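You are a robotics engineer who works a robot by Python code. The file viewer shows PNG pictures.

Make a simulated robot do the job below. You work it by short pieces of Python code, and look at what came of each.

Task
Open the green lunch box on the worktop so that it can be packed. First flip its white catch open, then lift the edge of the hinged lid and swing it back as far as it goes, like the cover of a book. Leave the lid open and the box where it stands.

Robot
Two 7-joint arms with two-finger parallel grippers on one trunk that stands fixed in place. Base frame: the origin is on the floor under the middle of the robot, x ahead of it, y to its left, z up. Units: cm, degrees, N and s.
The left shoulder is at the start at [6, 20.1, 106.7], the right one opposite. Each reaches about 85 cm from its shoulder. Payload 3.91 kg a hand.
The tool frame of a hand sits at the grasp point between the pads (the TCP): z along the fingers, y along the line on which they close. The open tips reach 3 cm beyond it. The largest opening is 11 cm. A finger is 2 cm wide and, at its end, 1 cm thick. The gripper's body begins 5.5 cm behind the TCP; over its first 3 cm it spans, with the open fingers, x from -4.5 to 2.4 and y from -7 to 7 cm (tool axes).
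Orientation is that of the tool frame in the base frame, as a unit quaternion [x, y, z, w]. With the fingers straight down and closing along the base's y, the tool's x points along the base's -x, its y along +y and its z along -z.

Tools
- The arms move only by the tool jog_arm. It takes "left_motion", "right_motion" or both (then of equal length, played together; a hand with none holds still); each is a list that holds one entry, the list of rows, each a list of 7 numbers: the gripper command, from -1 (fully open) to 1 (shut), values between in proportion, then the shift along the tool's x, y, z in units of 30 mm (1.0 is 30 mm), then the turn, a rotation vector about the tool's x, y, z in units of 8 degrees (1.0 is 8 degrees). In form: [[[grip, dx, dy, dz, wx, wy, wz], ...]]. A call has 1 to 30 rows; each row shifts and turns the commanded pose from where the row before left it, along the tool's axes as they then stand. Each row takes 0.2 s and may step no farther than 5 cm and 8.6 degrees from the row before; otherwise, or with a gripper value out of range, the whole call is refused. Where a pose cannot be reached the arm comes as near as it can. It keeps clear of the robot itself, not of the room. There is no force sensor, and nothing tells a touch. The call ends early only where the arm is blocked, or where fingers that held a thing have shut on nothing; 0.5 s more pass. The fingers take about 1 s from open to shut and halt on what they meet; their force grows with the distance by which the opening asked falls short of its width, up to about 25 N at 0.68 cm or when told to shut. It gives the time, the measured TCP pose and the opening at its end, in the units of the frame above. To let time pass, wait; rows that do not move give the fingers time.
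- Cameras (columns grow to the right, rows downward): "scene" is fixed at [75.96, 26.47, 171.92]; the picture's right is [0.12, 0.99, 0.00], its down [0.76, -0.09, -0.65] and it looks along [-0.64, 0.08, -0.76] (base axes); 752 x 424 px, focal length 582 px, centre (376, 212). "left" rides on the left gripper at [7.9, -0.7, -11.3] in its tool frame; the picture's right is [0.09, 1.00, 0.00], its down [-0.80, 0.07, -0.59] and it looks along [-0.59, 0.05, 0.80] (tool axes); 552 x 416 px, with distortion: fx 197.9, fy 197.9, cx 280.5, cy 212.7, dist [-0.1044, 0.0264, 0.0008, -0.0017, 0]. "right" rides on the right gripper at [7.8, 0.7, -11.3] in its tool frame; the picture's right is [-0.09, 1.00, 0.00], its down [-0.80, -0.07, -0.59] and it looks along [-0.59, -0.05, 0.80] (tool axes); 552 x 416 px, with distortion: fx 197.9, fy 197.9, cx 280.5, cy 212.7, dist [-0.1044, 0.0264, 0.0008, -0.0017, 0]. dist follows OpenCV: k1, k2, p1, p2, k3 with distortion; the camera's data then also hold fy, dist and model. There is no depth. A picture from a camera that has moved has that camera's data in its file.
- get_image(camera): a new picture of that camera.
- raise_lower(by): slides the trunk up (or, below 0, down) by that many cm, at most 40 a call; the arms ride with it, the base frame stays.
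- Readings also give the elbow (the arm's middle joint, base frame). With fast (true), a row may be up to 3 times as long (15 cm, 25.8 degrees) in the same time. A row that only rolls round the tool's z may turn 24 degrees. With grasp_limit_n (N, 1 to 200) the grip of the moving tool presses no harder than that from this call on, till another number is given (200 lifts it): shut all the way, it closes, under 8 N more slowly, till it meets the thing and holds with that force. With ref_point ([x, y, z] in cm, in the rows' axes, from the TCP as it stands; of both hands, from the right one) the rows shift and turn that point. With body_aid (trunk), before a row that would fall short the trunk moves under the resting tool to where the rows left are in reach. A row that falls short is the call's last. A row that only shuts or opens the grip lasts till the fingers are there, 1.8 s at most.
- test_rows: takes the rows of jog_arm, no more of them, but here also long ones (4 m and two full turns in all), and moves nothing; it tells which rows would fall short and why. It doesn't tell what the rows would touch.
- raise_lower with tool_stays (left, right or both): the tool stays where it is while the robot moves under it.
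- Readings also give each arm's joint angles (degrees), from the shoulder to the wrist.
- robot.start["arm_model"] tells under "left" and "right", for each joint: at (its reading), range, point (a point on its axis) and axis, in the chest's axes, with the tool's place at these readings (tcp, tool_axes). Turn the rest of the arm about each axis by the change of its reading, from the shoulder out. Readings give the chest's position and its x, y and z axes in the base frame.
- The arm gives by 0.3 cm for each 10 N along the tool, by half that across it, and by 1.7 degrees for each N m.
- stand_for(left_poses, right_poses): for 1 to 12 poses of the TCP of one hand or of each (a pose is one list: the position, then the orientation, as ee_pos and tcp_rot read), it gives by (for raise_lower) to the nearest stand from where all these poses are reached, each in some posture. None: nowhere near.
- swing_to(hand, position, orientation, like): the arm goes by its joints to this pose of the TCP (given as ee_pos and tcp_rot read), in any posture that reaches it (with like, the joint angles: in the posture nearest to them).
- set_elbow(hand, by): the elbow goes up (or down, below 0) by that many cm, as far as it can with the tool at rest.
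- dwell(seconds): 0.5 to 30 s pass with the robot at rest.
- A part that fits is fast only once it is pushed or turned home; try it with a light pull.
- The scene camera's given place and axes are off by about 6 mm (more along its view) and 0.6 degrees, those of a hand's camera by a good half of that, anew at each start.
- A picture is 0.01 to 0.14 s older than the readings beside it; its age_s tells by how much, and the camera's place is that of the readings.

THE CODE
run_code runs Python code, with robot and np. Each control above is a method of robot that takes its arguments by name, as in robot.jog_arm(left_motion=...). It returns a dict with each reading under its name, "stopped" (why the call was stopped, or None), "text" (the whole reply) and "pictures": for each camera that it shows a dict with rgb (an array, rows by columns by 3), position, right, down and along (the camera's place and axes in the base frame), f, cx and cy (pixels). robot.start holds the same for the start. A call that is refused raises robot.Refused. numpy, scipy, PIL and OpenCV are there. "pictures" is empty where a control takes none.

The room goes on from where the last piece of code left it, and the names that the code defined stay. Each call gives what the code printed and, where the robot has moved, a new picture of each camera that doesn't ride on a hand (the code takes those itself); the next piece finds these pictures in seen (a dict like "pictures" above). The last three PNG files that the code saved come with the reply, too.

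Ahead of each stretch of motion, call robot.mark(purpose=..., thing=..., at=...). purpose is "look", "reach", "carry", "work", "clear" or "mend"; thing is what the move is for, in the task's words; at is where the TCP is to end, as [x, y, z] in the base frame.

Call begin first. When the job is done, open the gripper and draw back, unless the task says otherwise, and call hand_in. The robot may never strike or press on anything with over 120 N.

Request:
begin()

```text
The code runs in /workdir/runs/start0.
clock: 0.0
left_ee_pos: [30.78, 35.81, 118.94]
left_tcp_rot: [0.0, 1.0, 0.0, -0.001]
left_opening: 11.0
left_joint angles: [8.5, -10.6, 0.5, 95.2, -19.8, 92.3, -9.4]
left_elbow: [0.04, 30.64, 138.14]
right_ee_pos: [37.53, 4.07, 126.15]
right_tcp_rot: [0.0, 1.0, -0.001, -0.001]
right_opening: 10.99
right_joint angles: [-44.8, 29.9, 7.7, 60.3, -16.6, 105.6, 49.8]
right_elbow: [17.89, -19.26, 138.21]
trunk travel left (down, up): [-51.1, 7.9]
chest position: [0.01, 0.1, 106.7]
chest axes: [[1.0, -0.0002, -0.0011], [0.0002, 1.0, -0.0009], [0.0011, 0.0009, 1.0]]
at 0 s; pictures: scene
```

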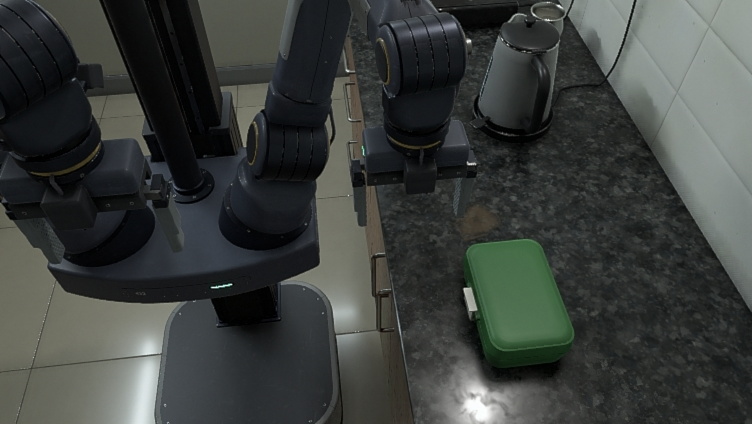

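```python
from PIL import Image
import cv2, json
print(robot.start.keys())
print(robot.start['arm_model'])
P={}
for c in ['scene','left','right']:
    r=robot.get_image(camera=c)
    P[c]=r['pictures'][c]
    print({k:v for k,v in P[c].items() if k!='rgb'})
s=P['scene']['rgb']
Image.fromarray(s[220:390,430:610]).resize((1080,1020),Image.BICUBIC).save('a.png')
Image.fromarray(P['left']['rgb']).resize((1104,832),Image.BICUBIC).save('b.png')
Image.fromarray(P['right']['rgb']).resize((1104,832),Image.BICUBIC).save('c.png')
```

```text
dict_keys(['stopped', 'text', 'clock', 'left_ee_pos', 'left_tcp_rot', 'left_opening', 'left_joint angles', 'left_elbow', 'right_ee_pos', 'right_tcp_rot', 'right_opening', 'right_joint angles', 'right_elbow', 'trunk travel left (down, up)', 'chest position', 'chest axes', 'pictures', 'arm_model'])
{'left': {'at': [8.53, -10.59, 0.51, 95.19, -19.77, 92.34, -9.39], 'range': [[-129.0, 129.0], [-84.0, 118.0], [-147.0, 147.0], [2.0, 152.0], [-164.0, 164.0], [-115.0, 115.0], [-172.0, 172.0]], 'point': [[5.9, 14.54, -15.08], [5.88, 20.05, 0.05], [4.03, 23.2, 9.51], [-0.29, 30.55, 31.58], [9.55, 32.17, 31.99], [30.47, 35.62, 32.88], [30.47, 35.63, 25.88]], 'axis': [[-0.001, 0.3421, 0.9397], [-0.148, 0.9293, -0.3385], [0.1827, -0.3107, -0.9328], [-0.1393, 0.931, -0.3373], [-0.9858, -0.1626, -0.042], [-0.1628, 0.9867, 0.0007], [-0.001, -0.0009, 1.0]], 'slides': [False, False, False, False, False, False, False], 'tcp': [30.49, 35.64, 12.38], 'tool_axes': [[-1.0, 0.0003, -0.001], [0.0003, 1.0, 0.0009], [0.001, 0.0009, -1.0]]}, 'right': {'at': [-44.78, 29.95, 7.74, 60.26, -16.63, 105.59, 49.78], 'range': [[-129.0, 129.0], [-84.0, 118.0], [-147.0, 147.0], [2.0, 152.0], [-164.0, 164.0], [-115.0, 115.0], [-172.0, 172.0]], 'point': [[5.9, -14.7, -15.1], [5.88,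 -20.23, 0.01], [9.47, -19.91, 9.49], [17.83, -19.14, 31.61], [24.04, -11.8, 34.31], [37.24, 3.78, 40.04], [37.24, 3.79, 33.04]], 'axis': [[0.001, 0.3437, -0.9391], [-0.7047, 0.6666, 0.2432], [0.3533, 0.0323, 0.935], [-0.7811, 0.5602, 0.2758], [0.6223, 0.7348, 0.27], [-0.7632, 0.6462, 0.0002], [0.0007, 0.0012, -1.0]], 'slides': [False, False, False, False, False, False, False], 'tcp': [37.25, 3.81, 19.54], 'tool_axes': [[-1.0, 0.0006, -0.0007], [0.0006, 1.0, 0.0012], [0.0007, 0.0012, -1.0]]}}
{'position': array([ 75.96,  26.47, 171.92]), 'right': array([0.1204, 0.9927, 0.    ]), 'down': array([ 0.7567, -0.0918, -0.6473]), 'along': array([-0.6426,  0.078 , -0.7622]), 'f': 582.5, 'cx': 376.0, 'cy': 212.0, 'age_s': 0.044}
{'position': array([ 22.8 ,  35.19, 130.17]), 'right': array([-8.630e-02,  9.963e-01, -1.000e-04]), 'down': array([0.802 , 0.0696, 0.5932]), 'along': array([ 0.5909,  0.051 , -0.8051]), 'f': 197.9, 'cx': 280.5, 'cy': 212.7, 'fy': 197.9, 'dist': array([-0.1044,  0.0264,  0.0008, -0.0017,  0.    ]), 'model': 'radial', 'age_s': 0.022}
{'position': array([ 29.61,   4.66, 137.47]), 'right': array([ 0.0901,  0.9959, -0.    ]), 'down': array([ 0.8005, -0.0724,  0.5949]), 'along': array([ 0.5925, -0.0537, -0.8038]), 'f': 197.9, 'cx': 280.5, 'cy': 212.7, 'fy': 197.9, 'dist': array([-0.1044,  0.0264,  0.0008, -0.0017,  0.    ]), 'model': 'radial', 'age_s': 0.037}
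at 0 s; pictures: a.png, b.png, c.png
```

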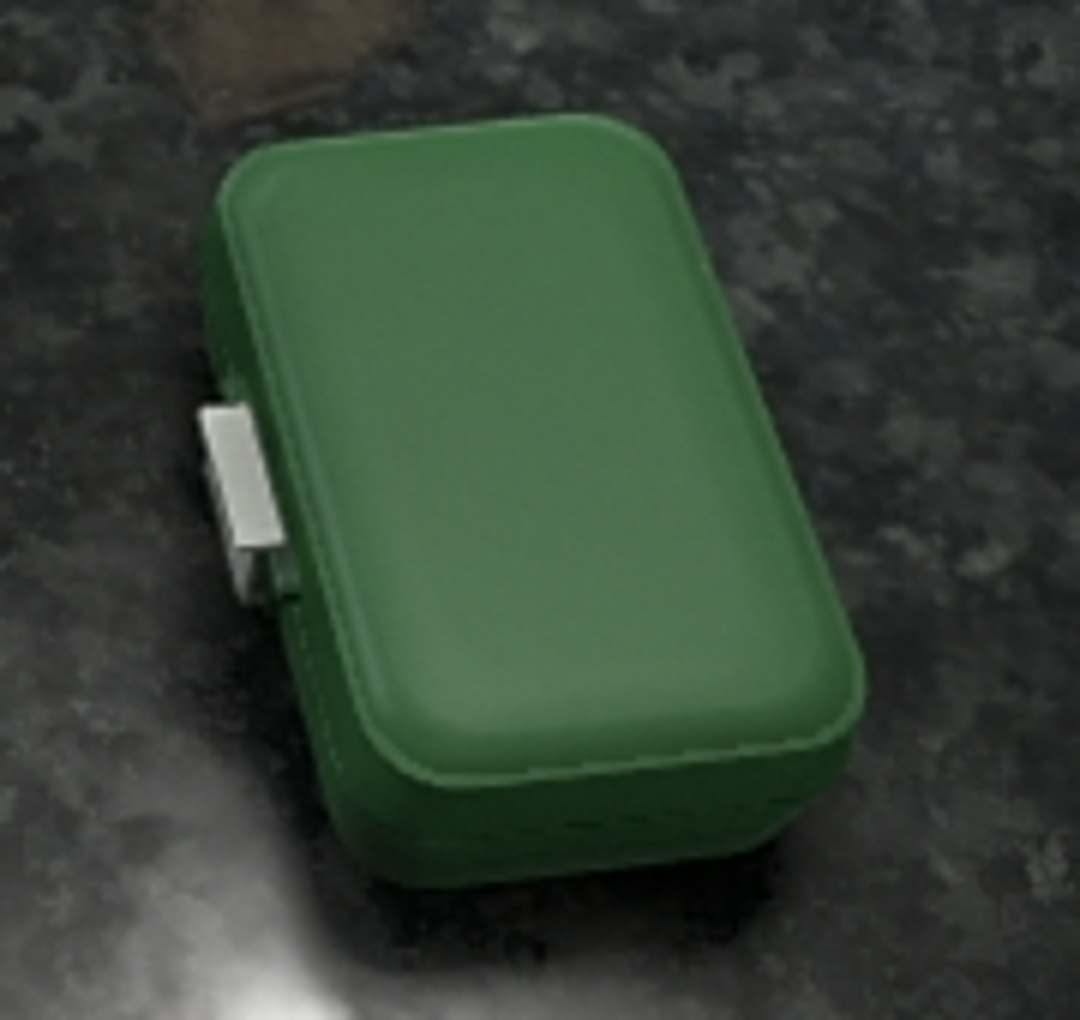

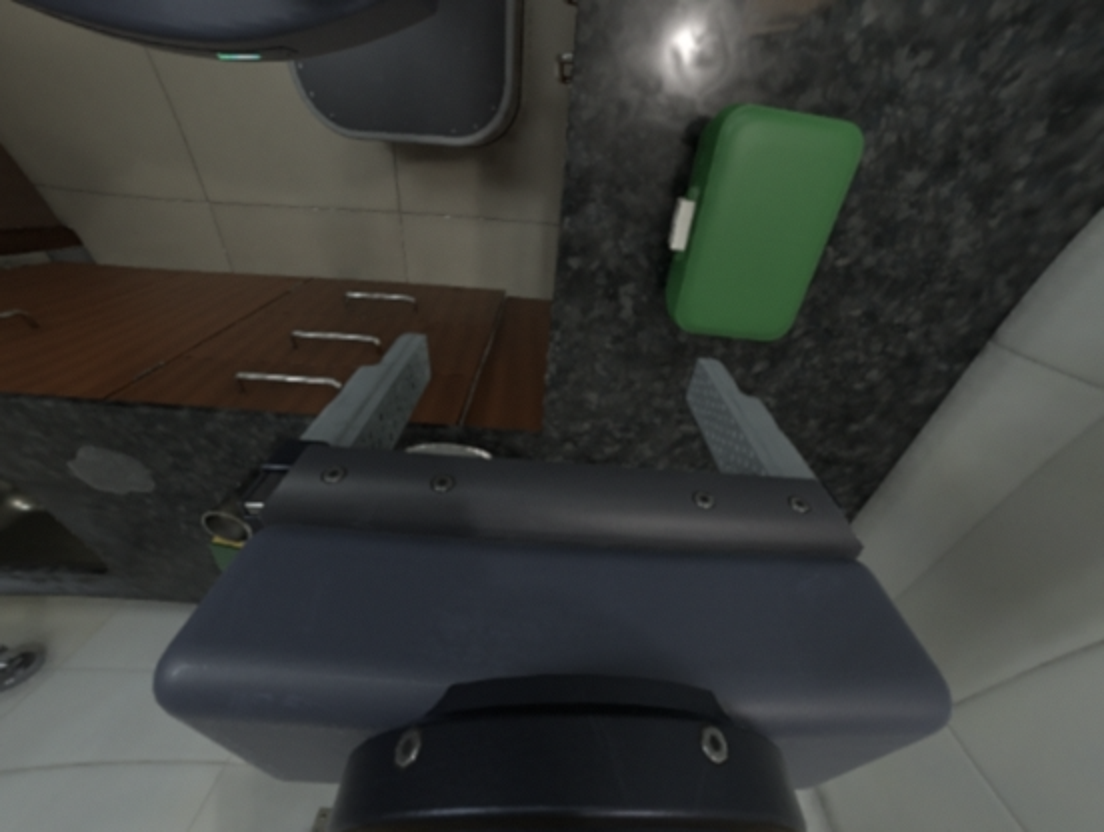

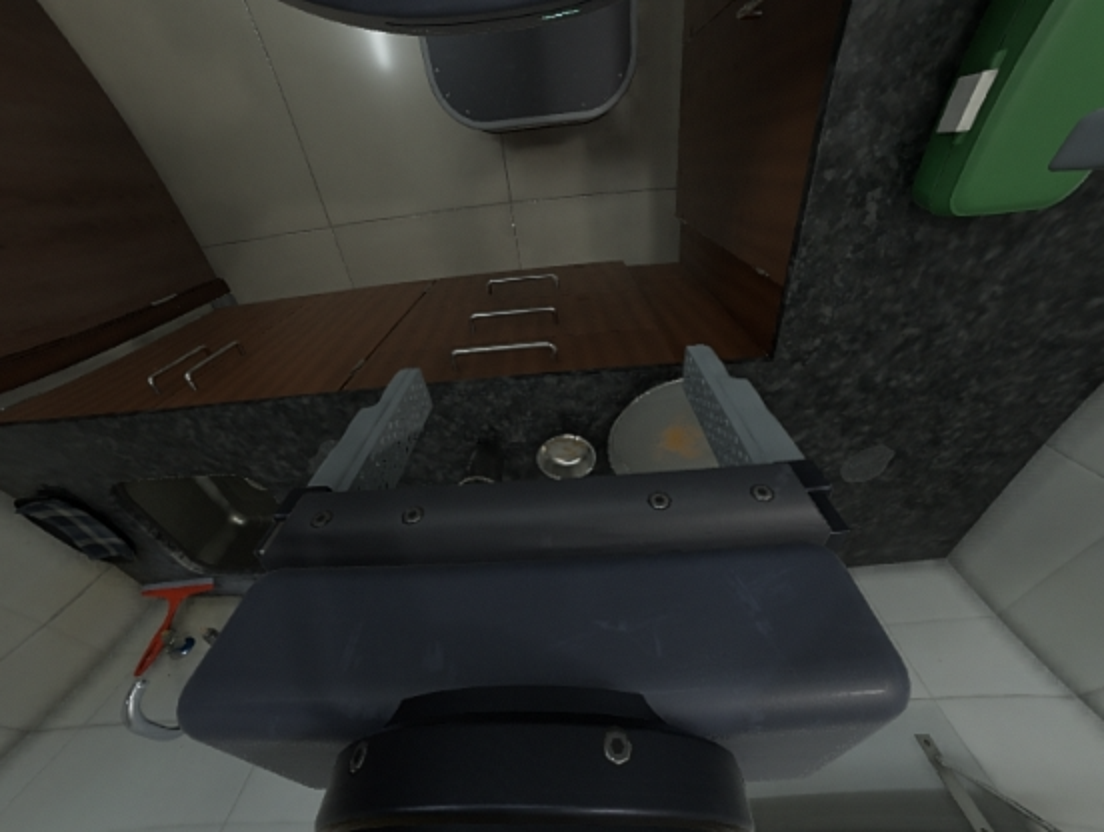

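```python
def crop(p,x0,y0,x1,y1,s,name,gain=1.0):
    im=p['rgb'] if isinstance(p,dict) else p
    a=np.clip(im[y0:y1,x0:x1].astype(float)*gain,0,255).astype(np.uint8)
    Image.fromarray(a).resize(((x1-x0)*s,(y1-y0)*s),Image.BICUBIC).save(name)
def avg(c,n=8):
    ims=[]
    for i in range(n):
        p=robot.get_image(camera=c)['pictures'][c]; ims.append(p['rgb'].astype(float))
    p=dict(p); p['rgb']=np.mean(ims,0).astype(np.uint8); return p
for c in P: P[c]=avg(c)
crop(P['scene'],450,270,500,335,16,'a.png',1.5)
crop(P['left'],320,80,370,145,16,'b.png',1.5)
crop(P['right'],450,10,520,85,14,'c.png',1.5)
```

```text
at 0 s; pictures: a.png, b.png, c.png
```

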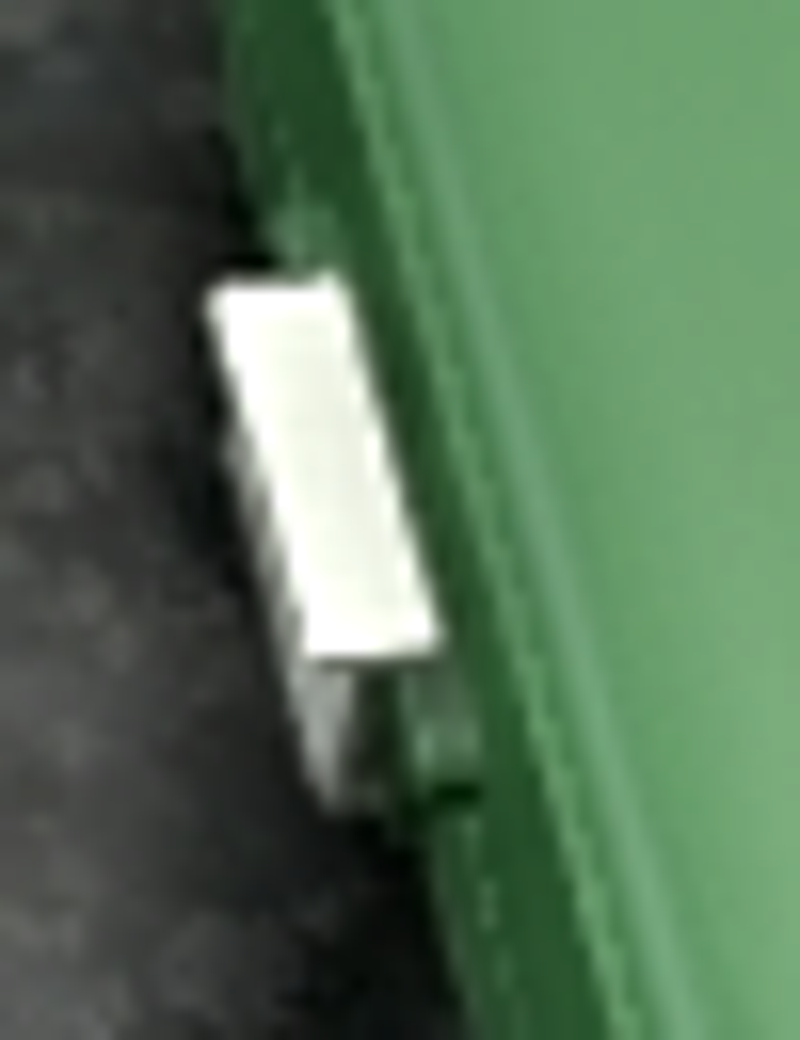

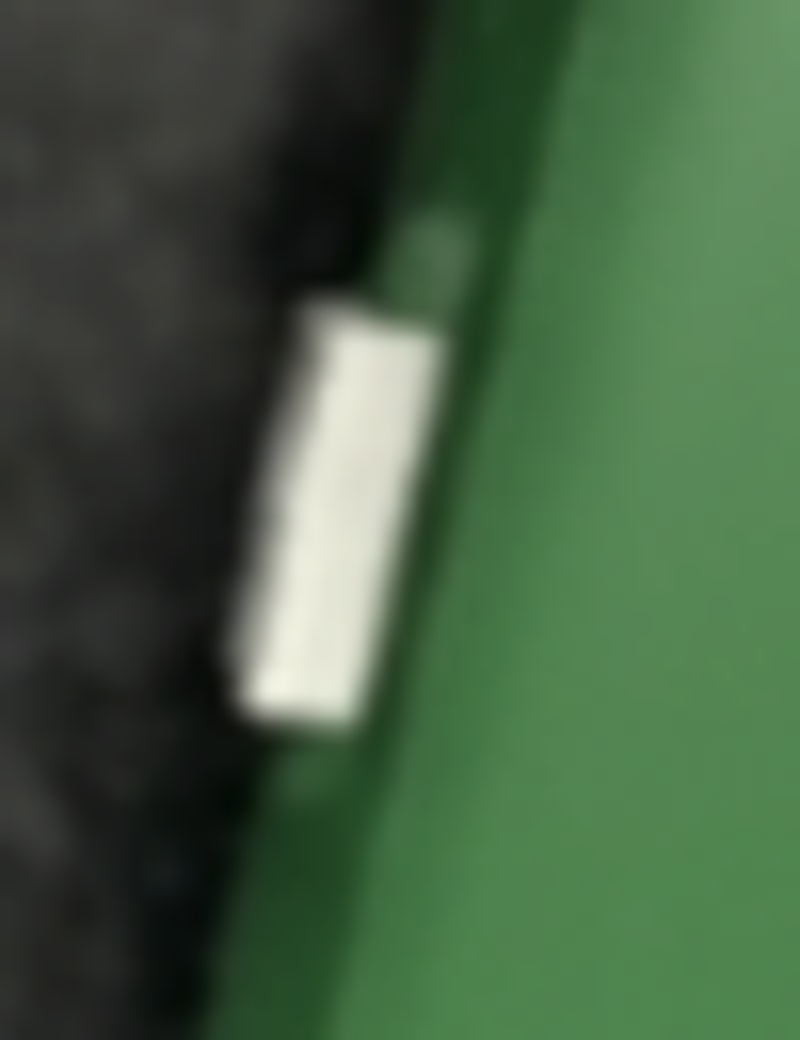

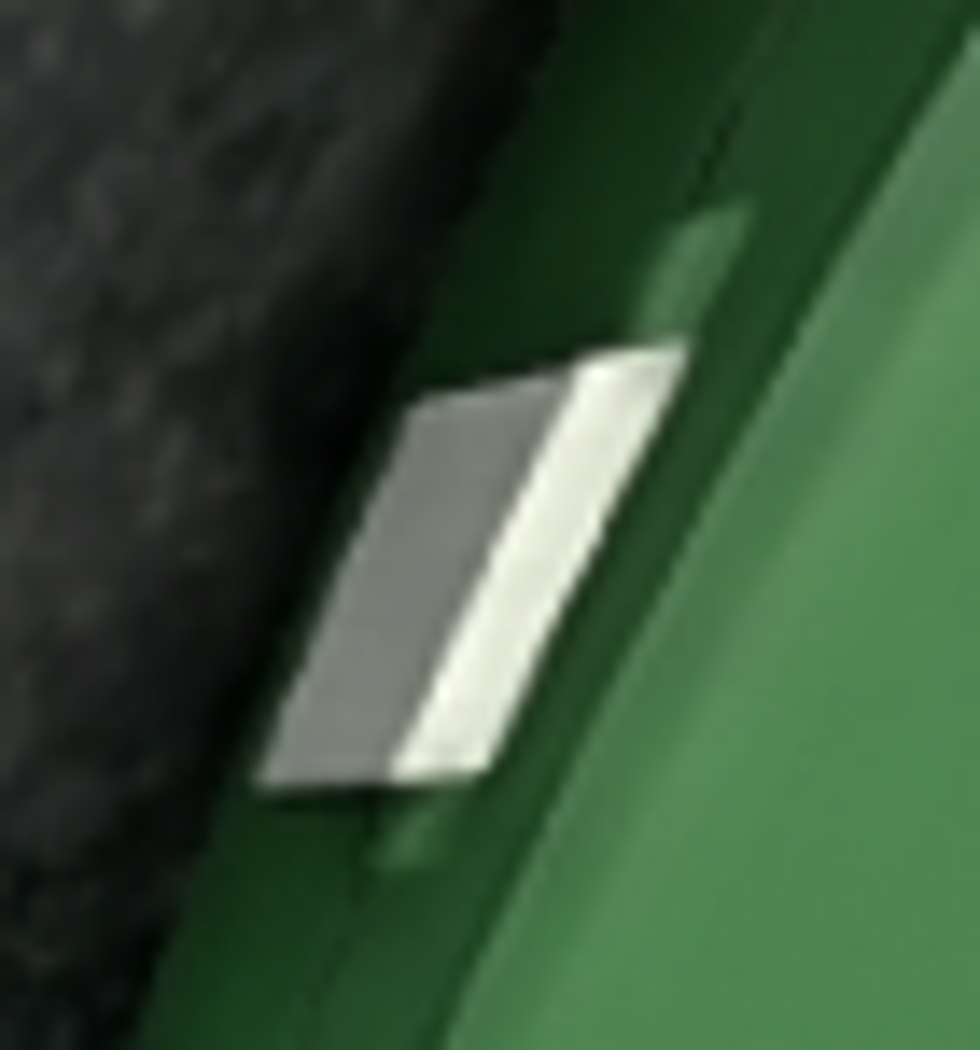

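```python
def ray(p,u,v):
    if 'dist' in p:
        K=np.array([[p['f'],0,p['cx']],[0,p['fy'],p['cy']],[0,0,1]])
        x,y=cv2.undistortPointsIter(np.array([[[u,v]]],float),K,np.array(p['dist']),None,None,(3,100,1e-9))[0,0]
    else: x=(u-p['cx'])/p['f']; y=(v-p['cy'])/p['f']
    d=x*np.array(p['right'])+y*np.array(p['down'])+np.array(p['along'])
    return np.array(p['position'],float),d/np.linalg.norm(d)
def proj(p,X):
    X=np.atleast_2d(X)-p['position']
    x=X@p['right']/(X@p['along']); y=X@p['down']/(X@p['along'])
    if 'dist' in p:
        k1,k2,p1,p2,k3=p['dist']; r2=x*x+y*y; g=1+k1*r2+k2*r2**2+k3*r2**3
        x,y=x*g+2*p1*x*y+p2*(r2+2*x*x), y*g+p1*(r2+2*y*y)+2*p2*x*y
    return np.stack([p['cx']+p['f']*x,p['cy']+p.get('fy',p['f'])*y],1)
def tri(rs):
    A=np.zeros((3,3));b=np.zeros(3)
    for o,d in rs:
        M=np.eye(3)-np.outer(d,d);A+=M;b+=M@o
    X=np.linalg.solve(A,b)
    return X.round(2),[round(float(np.linalg.norm(np.cross(X-o,d))),2) for o,d in rs]
def onz(p,u,v,z):
    o,d=ray(p,u,v); return o+d*(z-o[2])/d[2]
def cp(o,s,uv): return (o[0]+uv[0]/s-0.5,o[1]+uv[1]/s-0.5)
S=dict(ob=(203,287),ib=(340,273),i_f=(443,648),of=(308,660),bf=(325,812),tb=(325,203),tf=(478,780))
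L=dict(ob=(328,318),ib=(447,335),i_f=(358,732),of=(240,712),bb=(303,295),bf=(222,665),tb=(480,215),tf=(335,805))
Rr=dict(ob=(583,358),ib=(692,340),i_f=(487,772),of=(388,782),bb=(413,405),bf=(252,790),tb=(752,203),tf=(420,868))
for k in Rr:
    rs=[]
    if k in S: rs.append(ray(P['scene'],*cp((450,270),16,S[k])))
    rs.append(ray(P['left'],*cp((320,80),16,L[k])))
    rs.append(ray(P['right'],*cp((450,10),14,Rr[k])))
    print(k,tri(rs),tri(rs[-2:]))
crop(P['scene'],450,230,590,380,7,'a.png',1.8)
crop(P['left'],320,40,445,180,8,'b.png',1.6)
crop(P['right'],440,0,552,120,9,'c.png',2)
```

```text
ob (array([25.62, 46.5 , 89.83]), [0.85, 0.09, 0.77]) (array([25.89, 46.86, 88.41]), [0.11, 0.11])
ib (array([25.62, 47.95, 89.74]), [0.89, 0.1, 0.81]) (array([25.9 , 48.4 , 88.18]), [0.1, 0.1])
i_f (array([30.09, 47.96, 89.81]), [0.85, 0.11, 0.75]) (array([30.48, 48.36, 88.38]), [0.03, 0.03])
of (array([30.06, 46.52, 89.81]), [0.88, 0.14, 0.75]) (array([30.42, 46.77, 88.52]), [0.07, 0.07])
bb (array([25.88, 47.33, 85.36]), [0.11, 0.11]) (array([25.88, 47.33, 85.36]), [0.11, 0.11])
bf (array([30.06, 47.05, 86.71]), [0.9, 0.17, 0.74]) (array([30.41, 47.25, 85.46]), [0.07, 0.07])
tb (array([24.37, 48.18, 89.22]), [0.83, 0.08, 0.76]) (array([24.6 , 48.61, 87.76]), [0.11, 0.11])
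tf (array([31.19, 48.15, 89.11]), [0.82, 0.11, 0.73]) (array([31.57, 48.49, 87.79]), [0.08, 0.08])
at 0 s; pictures: a.png, b.png, c.png
```

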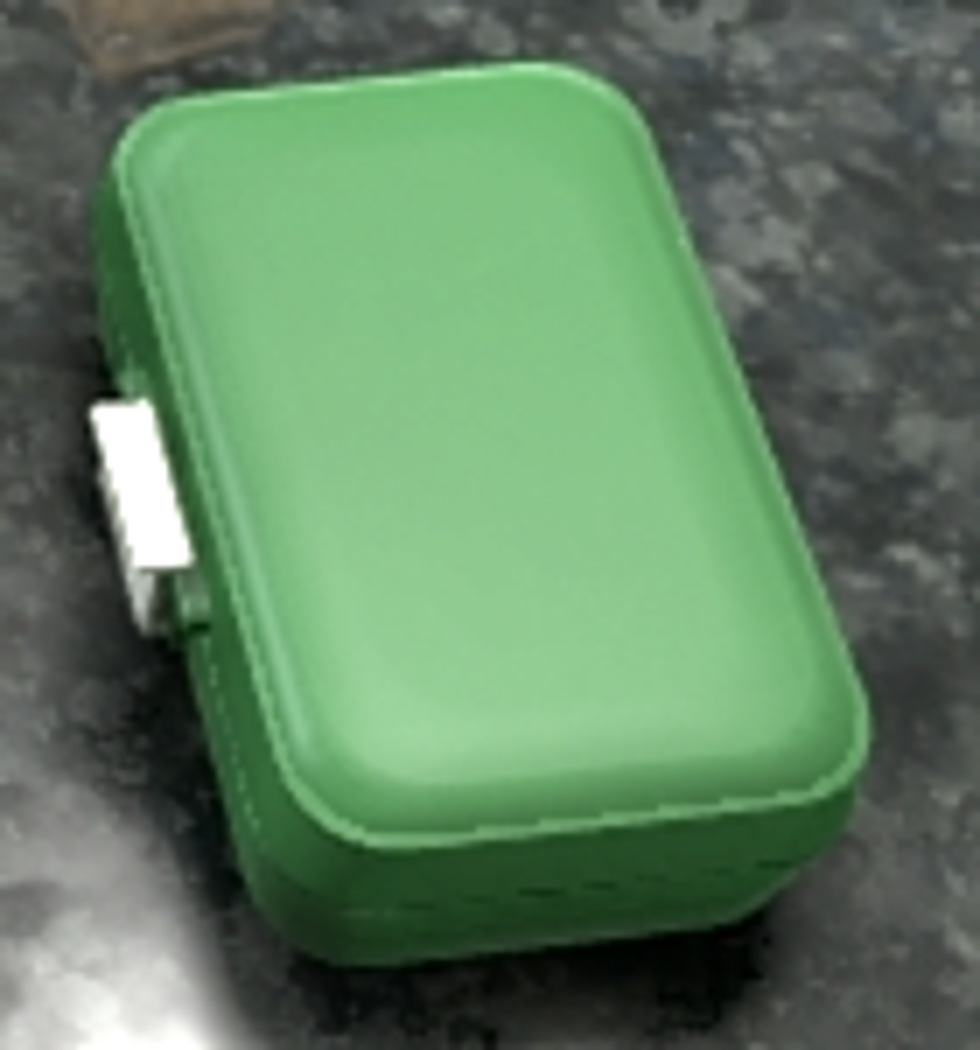

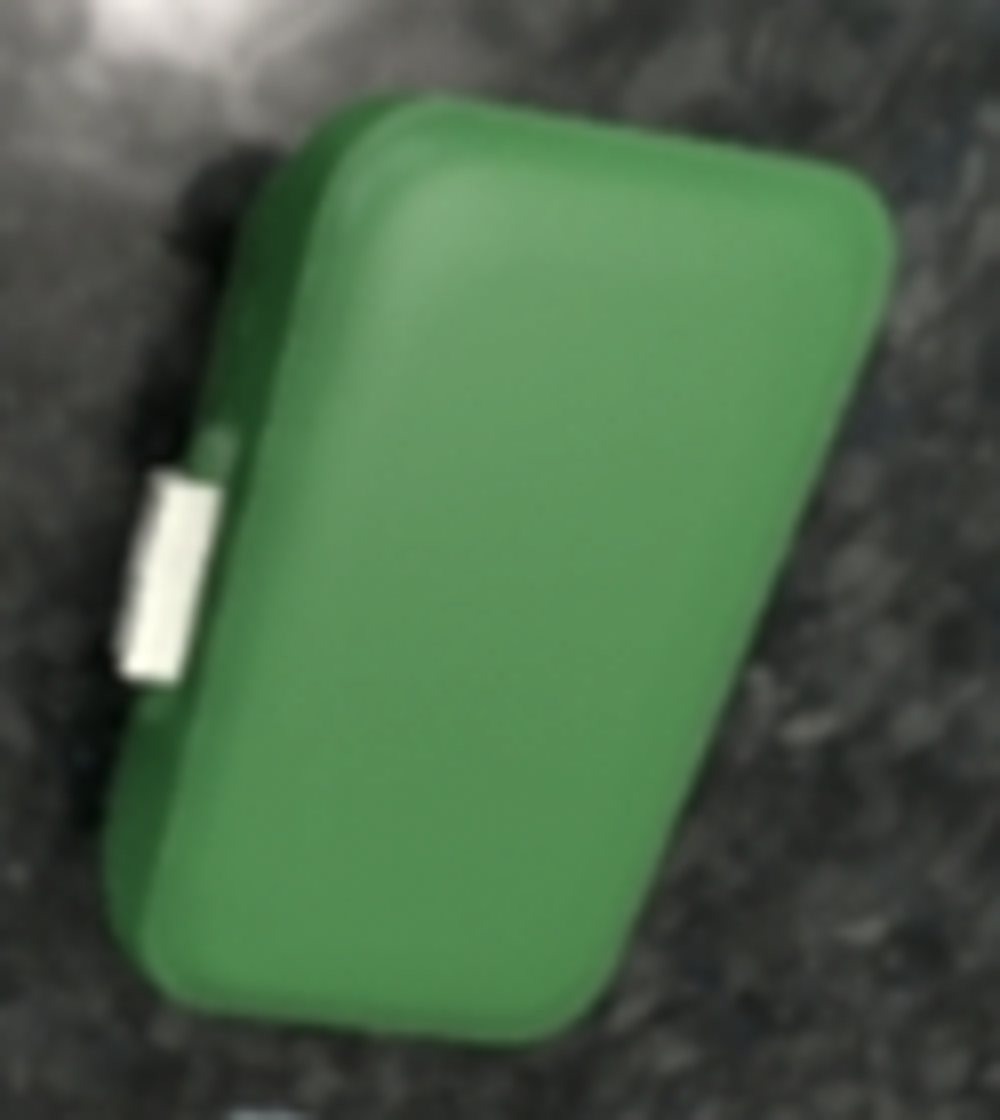

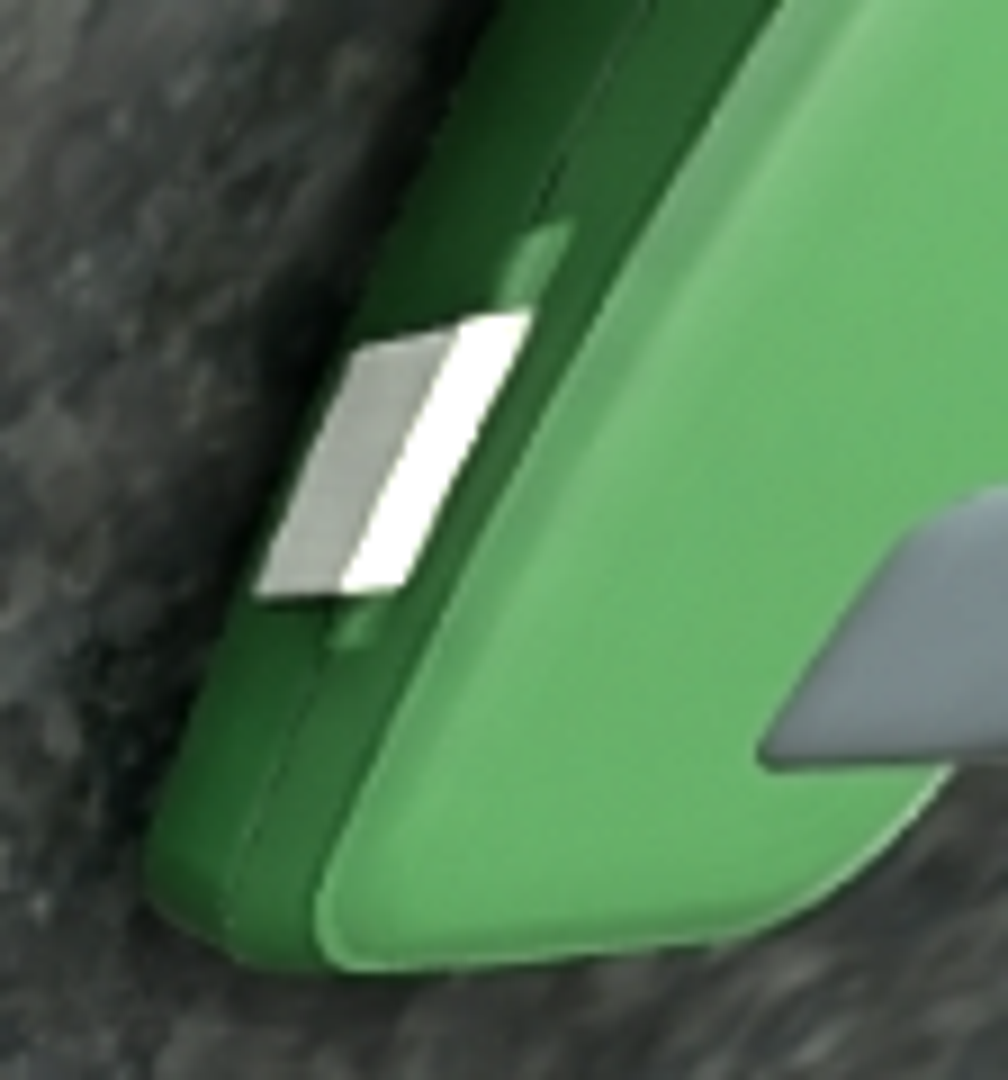

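```python
from scipy.spatial.transform import Rotation as Rot, Slerp
st=robot.start
def pose(r,h): return np.array(r[h+'_ee_pos'],float),Rot.from_quat(r[h+'_tcp_rot'])
def overlay(p,pts,x0,y0,x1,y1,s,name,gain=1.5,lines=None):
    a=np.clip(p['rgb'][y0:y1,x0:x1].astype(float)*gain,0,255).astype(np.uint8)
    a=np.array(Image.fromarray(a).resize(((x1-x0)*s,(y1-y0)*s),Image.BICUBIC))
    f=lambda X:((proj(p,np.array(X))+0.5-[x0,y0])*s).round().astype(np.int32)
    if pts is not None and len(pts):
        for u,v in f(pts): cv2.circle(a,(int(u),int(v)),3,(255,0,0),-1)
    for l in (lines or []): cv2.polylines(a,[f(l)],False,(255,0,255),1)
    Image.fromarray(a).save(name)
def tips(r,h,o=11):
    p,R=pose(r,h)
    return np.array([p+R.apply([x,s*y,3]) for s in(-1,1) for y in(o/2,o/2+1) for x in(-1,1)])
T=np.vstack([tips(st,'left'),tips(st,'right')])
overlay(P['scene'],T,335,140,495,250,7,'a.png',2)
overlay(P['scene'],T,0,160,210,290,5,'b.png',2)
overlay(P['left'],tips(st,'left'),140,140,430,280,4,'c.png',2)
```

```text
at 0 s; pictures: a.png, b.png, c.png
```

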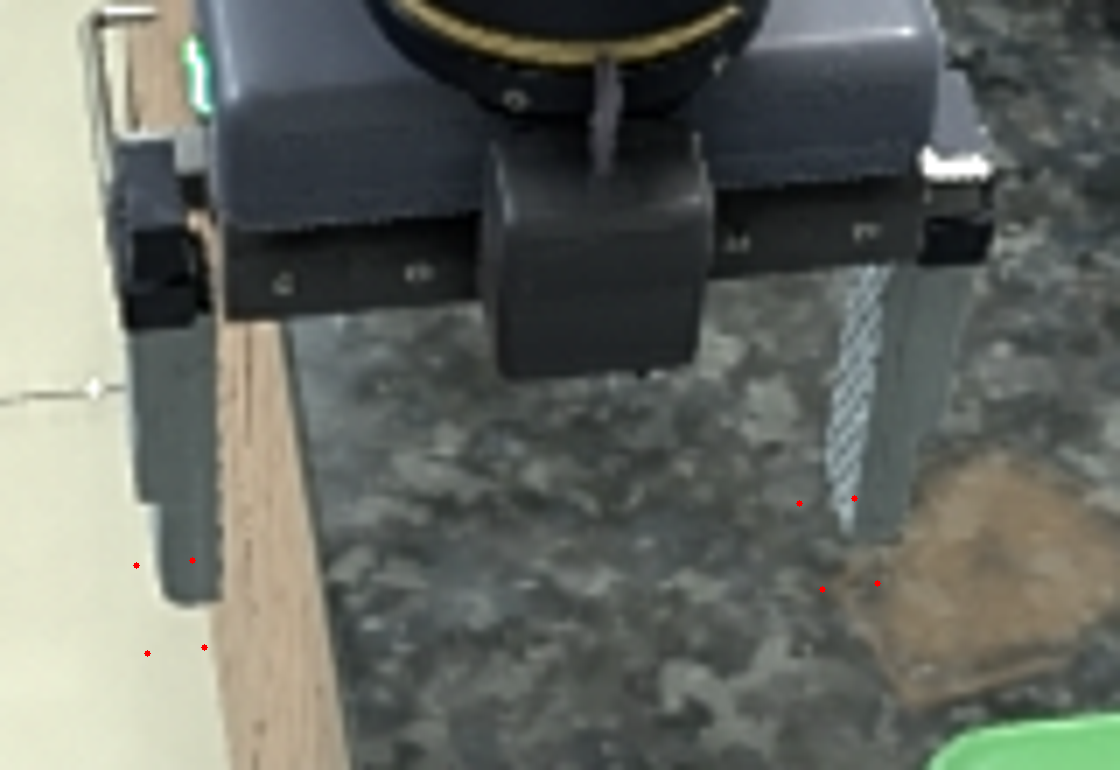

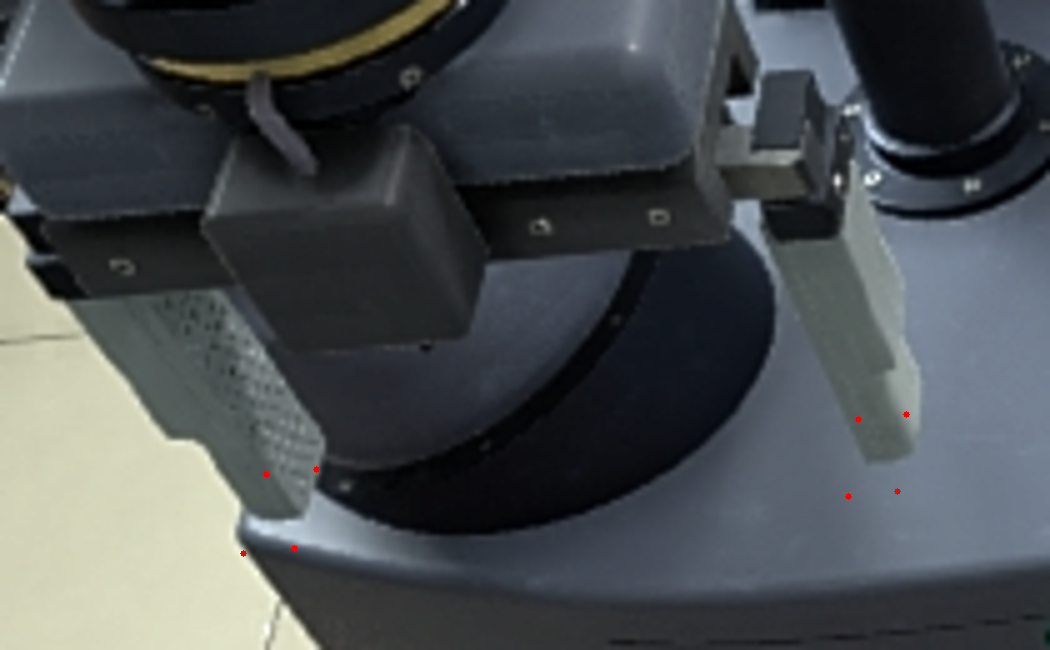

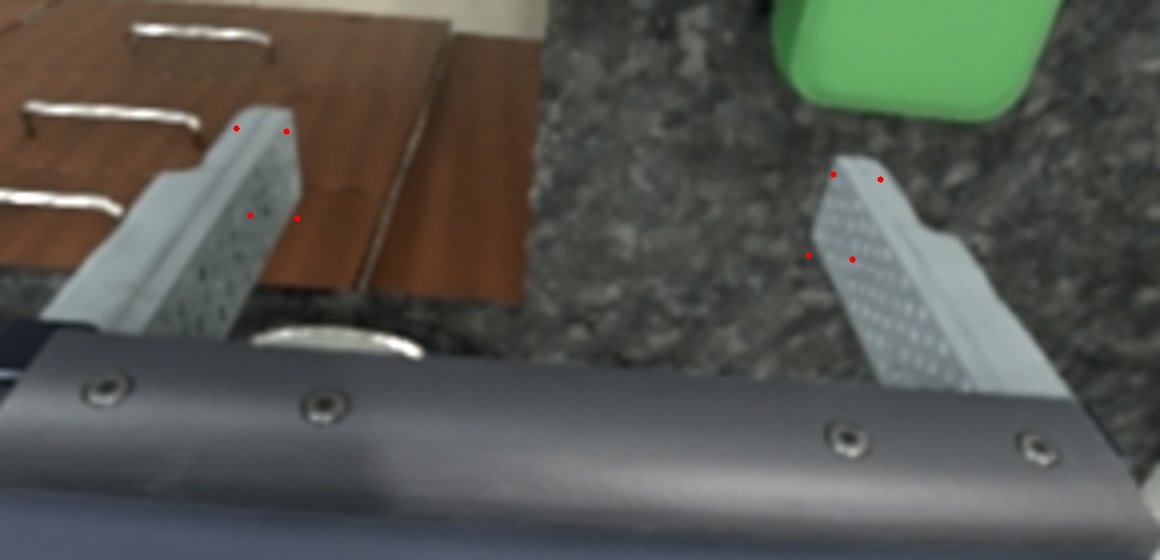

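```python
overlay(P['right'],tips(st,'right'),140,140,430,280,4,'a.png',2)
def rect(p,z,xr=(0,70),yr=(30,90),res=0.1):
    xs=np.arange(*xr,res); ys=np.arange(*yr,res)
    Y,X=np.meshgrid(ys,xs)
    uv=proj(p,np.stack([X.ravel(),Y.ravel(),np.full(X.size,z)],1)).astype(np.float32)
    return cv2.remap(p['rgb'],uv[:,0].reshape(X.shape),uv[:,1].reshape(X.shape),cv2.INTER_CUBIC)
RS={c:rect(P[c],83) for c in P}
Image.fromarray(np.clip(np.hstack(list(RS.values()))*2.2,0,255).astype(np.uint8)).save('b.png')
```

```text
at 0 s; pictures: a.png, b.png
```

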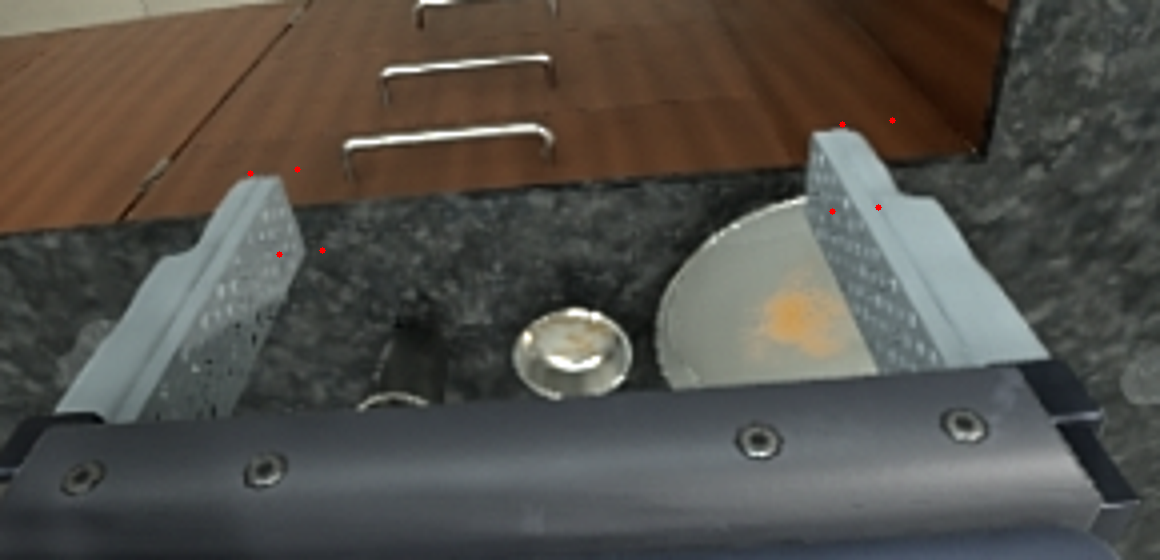

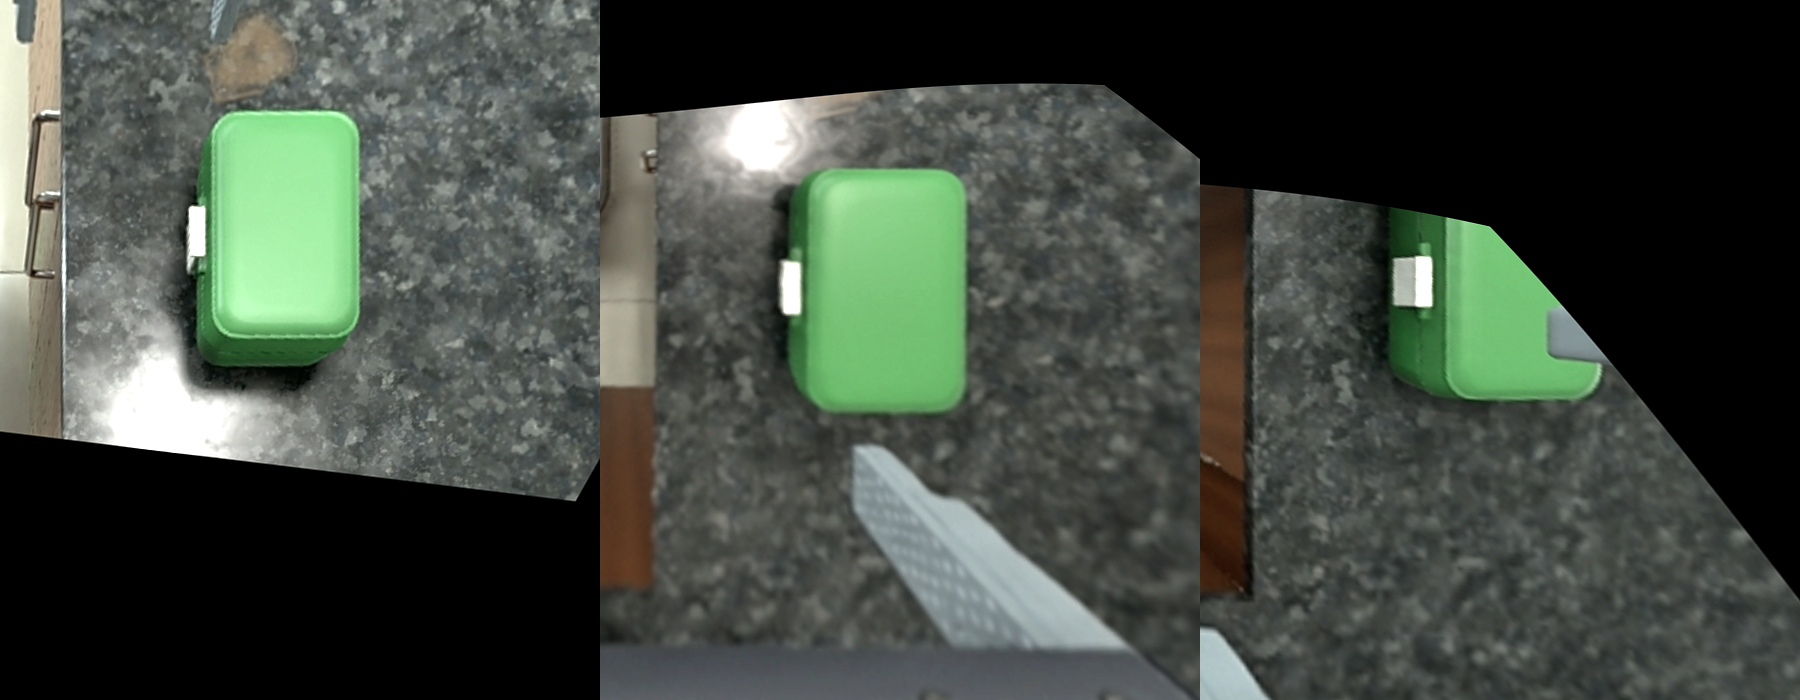

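```python
from scipy.optimize import least_squares
def prep(im):
    g=np.log(cv2.cvtColor(im,cv2.COLOR_RGB2GRAY).astype(np.float32)+10)
    return cv2.GaussianBlur(g,(0,0),2)-cv2.GaussianBlur(g,(0,0),10)
def bad(im):
    i=im.astype(int)
    return (i.sum(2)==0)|((i[...,1]-i[...,0]>12)&(i[...,1]-i[...,2]>10))|(i.sum(2)>330)
def match(pa,pb,z=83,w=25,sr=30,step=30,th=0.7,xr=(0,70),yr=(30,90)):
    A=rect(pa,z,xr,yr);B=rect(pb,z,xr,yr);a=prep(A);b=prep(B);ba=bad(A);bb=bad(B);out=[]
    for i in range(w+sr,a.shape[0]-w-sr,step):
        for j in range(65+w,a.shape[1]-w-sr,step):
            if ba[i-w:i+w,j-w:j+w].any():continue
            m=cv2.matchTemplate(b[i-w-sr:i+w+sr,j-w-sr:j+w+sr],a[i-w:i+w,j-w:j+w],cv2.TM_CCOEFF_NORMED)
            _,v,_,(dj,di)=cv2.minMaxLoc(m);di-=sr;dj-=sr
            if v>th and not bb[i+di-w:i+di+w,j+dj-w:j+dj+w].any():
                out.append((proj(pa,[xr[0]+i*.1,yr[0]+j*.1,z])[0],proj(pb,[xr[0]+(i+di)*.1,yr[0]+(j+dj)*.1,z])[0],(i,j,di,dj,round(v,2))))
    return out
M={}
for a,b in [('scene','left'),('left','right'),('scene','right')]:
    M[a,b]=match(P[a],P[b]); print(a,b,len(M[a,b]),[m[2] for m in M[a,b]][:60])
```

```text
scene left 74 [(115, 390, 18, -9, 0.98), (115, 420, 18, -9, 0.99), (115, 450, 19, -9, 0.98), (115, 480, 19, -10, 0.99), (115, 510, 20, -11, 0.91), (145, 90, 15, -6, 0.83), (145, 420, 18, -9, 0.98), (145, 450, 18, -10, 0.98), (145, 480, 19, -10, 0.98), (145, 510, 19, -10, 0.98), (145, 540, 19, -11, 0.98), (175, 90, 15, -6, 0.76), (175, 120, 15, -6, 0.81), (175, 420, 18, -10, 0.98), (175, 450, 18, -10, 0.99), (175, 480, 18, -10, 0.98), (175, 510, 19, -10, 0.98), (175, 540, 19, -11, 0.99), (205, 90, 14, -7, 0.73), (205, 120, 14, -6, 0.88), (205, 420, 17, -10, 0.98), (205, 450, 18, -10, 0.98), (205, 480, 18, -10, 0.98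), (205, 510, 18, -11, 0.98), (205, 540, 18, -11, 0.98), (235, 90, 14, -9, 0.81), (235, 120, 14, -7, 0.95), (235, 150, 15, -7, 0.81), (235, 420, 17, -10, 0.98), (235, 450, 17, -10, 0.97), (235, 480, 18, -10, 0.97), (235, 510, 18, -11, 0.98), (235, 540, 18, -11, 0.98), (265, 120, 14, -7, 0.93), (265, 150, 14, -8, 0.87), (265, 420, 17, -10, 0.98), (265, 450, 17, -10, 0.98), (265, 480, 17, -11, 0.97), (265, 510, 18, -11, 0.97), (265, 540, 18, -12, 0.97), (295, 120, 14, -7, 0.9), (295, 150, 14, -8, 0.83), (295, 420, 16, -10, 0.98), (295, 450, 17, -10, 0.97), (295, 480, 17, -11, 0.97), (295, 510, 17, -12, 0.95), (295, 540, 18, -12, 0.96), (325, 90, 13, -10, 0.81), (325, 120, 13, -7, 0.75), (325, 420, 16, -10, 0.97), (325, 450, 16, -11, 0.97), (325, 480, 17, -11, 0.98), (325, 510, 17, -12, 0.97), (325, 540, 17, -12, 0.96), (355, 420, 16, -11, 0.97), (355, 450, 16, -11, 0.97), (355, 480, 16, -11, 0.97), (355, 510, 17, -12, 0.96), (355, 540, 17, -12, 0.96), (385, 420, 16, -11, 0.96)]
left right 79 [(235, 90, 3, -1, 0.81), (235, 120, 3, -2, 0.84), (235, 150, 2, 0, 0.73), (265, 90, 3, -1, 0.86), (265, 120, 3, -2, 0.96), (265, 150, 8, 11, 0.72), (295, 90, 3, -1, 0.88), (295, 120, 2, -2, 0.98), (295, 150, -3, 12, 0.86), (325, 90, 3, -2, 0.93), (325, 120, 2, -2, 0.98), (325, 150, 2, -1, 0.74), (355, 90, 3, -2, 0.93), (355, 120, 2, -1, 0.98), (355, 150, 2, -1, 0.95), (385, 90, 2, -1, 0.95), (385, 120, 2, -1, 0.99), (385, 150, 2, -1, 0.98), (415, 90, 2, -1, 0.97), (415, 120, 2, -1, 0.99), (415, 150, 2, -1, 0.99), (445, 90, 2, -1, 0.97), (445, 120, 2, -1, 0.98), (445, 150, 2, -1, 0.98), (445, 180, 2, -1, 0.98), (445, 210, 2, -1, 0.96), (445, 330, 0, -1, 0.87), (445, 360, 0, -1, 0.98), (445, 390, 0, -1, 0.98), (445, 420, 0, -1, 0.96), (475, 90, 2, -1, 0.97), (475, 120, 2, -1, 0.97), (475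, 150, 2, -1, 0.98), (475, 180, 2, -1, 0.98), (475, 210, 2, -1, 0.98), (475, 360, 0, -1, 0.79), (475, 390, 0, -1, 0.93), (475, 420, 0, -1, 0.98), (475, 450, 1, -1, 0.82), (505, 90, 2, -1, 0.97), (505, 120, 2, 0, 0.97), (505, 150, 2, -1, 0.98), (505, 180, 1, 0, 0.98), (505, 210, 1, -1, 0.99), (505, 420, 0, 0, 0.82), (505, 450, 0, 0, 0.98), (535, 90, 2, 0, 0.97), (535, 120, 2, 0, 0.97), (535, 150, 2, -1, 0.97), (535, 180, 1, 0, 0.97), (535, 210, 1, 0, 0.98), (535, 240, 1, 0, 0.82), (535, 450, 1, 0, 0.85), (535, 480, 0, 0, 0.98), (565, 90, 2, 0, 0.96), (565, 120, 1, 0, 0.96), (565, 150, 1, 0, 0.97), (565, 180, 1, 0, 0.99), (565, 210, 1, 0, 0.98), (565, 240, 1, 0, 0.97)]
scene right 14 [(235, 120, 17, -9, 0.94), (235, 150, 17, -9, 0.8), (265, 120, 17, -9, 0.93), (265, 150, 16, -10, 0.81), (295, 120, 16, -9, 0.9), (295, 150, 16, -9, 0.84), (325, 90, 16, -9, 0.84), (325, 120, 15, -9, 0.77), (355, 90, 16, -9, 0.77), (415, 360, 16, -12, 0.84), (415, 390, 16, -12, 0.87), (415, 420, 16, -12, 0.93), (445, 420, 15, -12, 0.74), (445, 450, 16, -13, 0.77)]
at 0 s; pictures: none, as the robot has not moved
```

```python
def corr(p,d):
    q=dict(p);B=np.stack([p['right'],p['down'],p['along']],1)
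    q['position']=p['position']+B@d[:3]
    B=B@Rot.from_rotvec(np.radians(d[3:])).as_matrix()
    q['right'],q['down'],q['along']=B.T
    return q
cams=['scene','left','right']
def tp(h,x,y,r=st,z=3):
    p,R=pose(r,h);return p+R.apply([x,y,z])
known=[]
for (x,y),uv in [((-1,-5.5),(220,602)),((-1,-6.5),(163,607)),((-1,5.5),(848,541)),((-1,6.5),(908,536)),((1,5.5),(826,460))]: known.append(('scene',P['scene'],tp('left',x,y),cp((335,140),7,uv)))
for (x,y),uv in [((-1,-5.5),(305,518)),((-1,-6.5),(253,521)),((1,-5.5),(326,440)),((-1,5.5),(867,464)),((-1,6.5),(916,458)),((1,6.5),(922,382))]: known.append(('scene',P['scene'],tp('right',x,y),cp((0,160),5,uv)))
for (x,y),uv in [((1,-6.5),(244,105)),((1,-5.5),(291,108)),((-1,-5.5),(302,197)),((1,5.5),(836,154)),((1,6.5),(881,159)),((-1,5.5),(811,238))]: known.append(('left',P['left'],tp('left',x,y),cp((140,140),4,uv)))
for (x,y),uv in [((1,-6.5),(232,178)),((1,-5.5),(279,174)),((-1,-5.5),(306,254)),((1,5.5),(813,131)),((1,6.5),(861,128)),((-1,5.5),(806,215))]: known.append(('right',P['right'],tp('right',x,y),cp((140,140),4,uv)))
plane=[(a,P[a],m[0],b,P[b],m[1]) for (a,b),ms in M.items() for m in ms if m[2][4]>0.9]
multi=[[('scene',P['scene'],cp((450,270),16,S[k])),('left',P['left'],cp((320,80),16,L[k])),('right',P['right'],cp((450,10),14,Rr[k]))] for k in ['ob','ib','i_f','of']]
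def res(x):
    D={c:x[6*i:6*i+6] for i,c in enumerate(cams)};z=x[18];r=[]
    cache={}
    def C(c,p):
        if id(p) not in cache: cache[id(p)]=corr(p,D[c])
        return cache[id(p)]
    r+=list(D['scene']/[.4,.4,.8,.4,.4,.4])+list(D['left']/.25)+list(D['right']/.25)
    for c,p,X,uv in known: r+=list((proj(C(c,p),X)[0]-uv)/1.2)
    for a,pa,ua,b,pb,ub in plane: r+=list((onz(C(a,pa),*ua,z)-onz(C(b,pb),*ub,z))[:2]/.08)
    for obs in multi:
        rs=[ray(C(c,p),*uv) for c,p,uv in obs]
        A=sum(np.eye(3)-np.outer(d,d) for o,d in rs);X=np.linalg.solve(A,sum((np.eye(3)-np.outer(d,d))@o for o,d in rs))
        for c,p,uv in obs: r+=list((proj(C(c,p),X)[0]-uv)/.5)
    return np.array(r)
sol=least_squares(res,np.r_[np.zeros(18),83],loss='soft_l1',diff_step=None,x_scale=1,jac='3-point')
print(sol.x.round(2),sol.cost,np.sqrt(np.diag(np.linalg.inv(sol.jac.T@sol.jac))).round(2))
D={c:sol.x[6*i:6*i+6] for i,c in enumerate(cams)};ZT=sol.x[18]
Q={c:corr(P[c],D[c]) for c in cams}
for k in Rr:
    rs=[]
    if k in S: rs.append(ray(Q['scene'],*cp((450,270),16,S[k])))
    rs.append(ray(Q['left'],*cp((320,80),16,L[k])))
    rs.append(ray(Q['right'],*cp((450,10),14,Rr[k])))
    print(k,tri(rs))
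```

```text
[-4.200e-01  5.400e-01  3.000e-01 -2.200e-01  2.000e-02  1.900e-01
 -2.000e-01  4.400e-01 -9.000e-02  4.000e-02  3.500e-01 -1.700e-01
  4.900e-01 -8.000e-02 -4.000e-01 -8.000e-02  1.000e-02  1.300e-01
  8.405e+01] 30.571140769948713 [0.21 0.14 0.14 0.11 0.14 0.09 0.06 0.06 0.08 0.11 0.11 0.1  0.05 0.05
 0.09 0.1  0.1  0.09 0.12]
ob (array([25.93, 46.45, 89.94]), [0.03, 0.04, 0.03])
ib (array([25.92, 47.89, 89.84]), [0.04, 0.04, 0.06])
i_f (array([30.39, 47.92, 89.92]), [0.03, 0.07, 0.04])
of (array([30.36, 46.48, 89.91]), [0.03, 0.03, 0.01])
bb (array([25.93, 46.97, 86.87]), [0.03, 0.03])
bf (array([30.37, 47.02, 86.8 ]), [0.05, 0.06, 0.02])
tb (array([24.68, 48.12, 89.33]), [0.05, 0.06, 0.04])
tf (array([31.49, 48.11, 89.22]), [0.05, 0.03, 0.03])
at 0 s; pictures: none, as the robot has not moved
```

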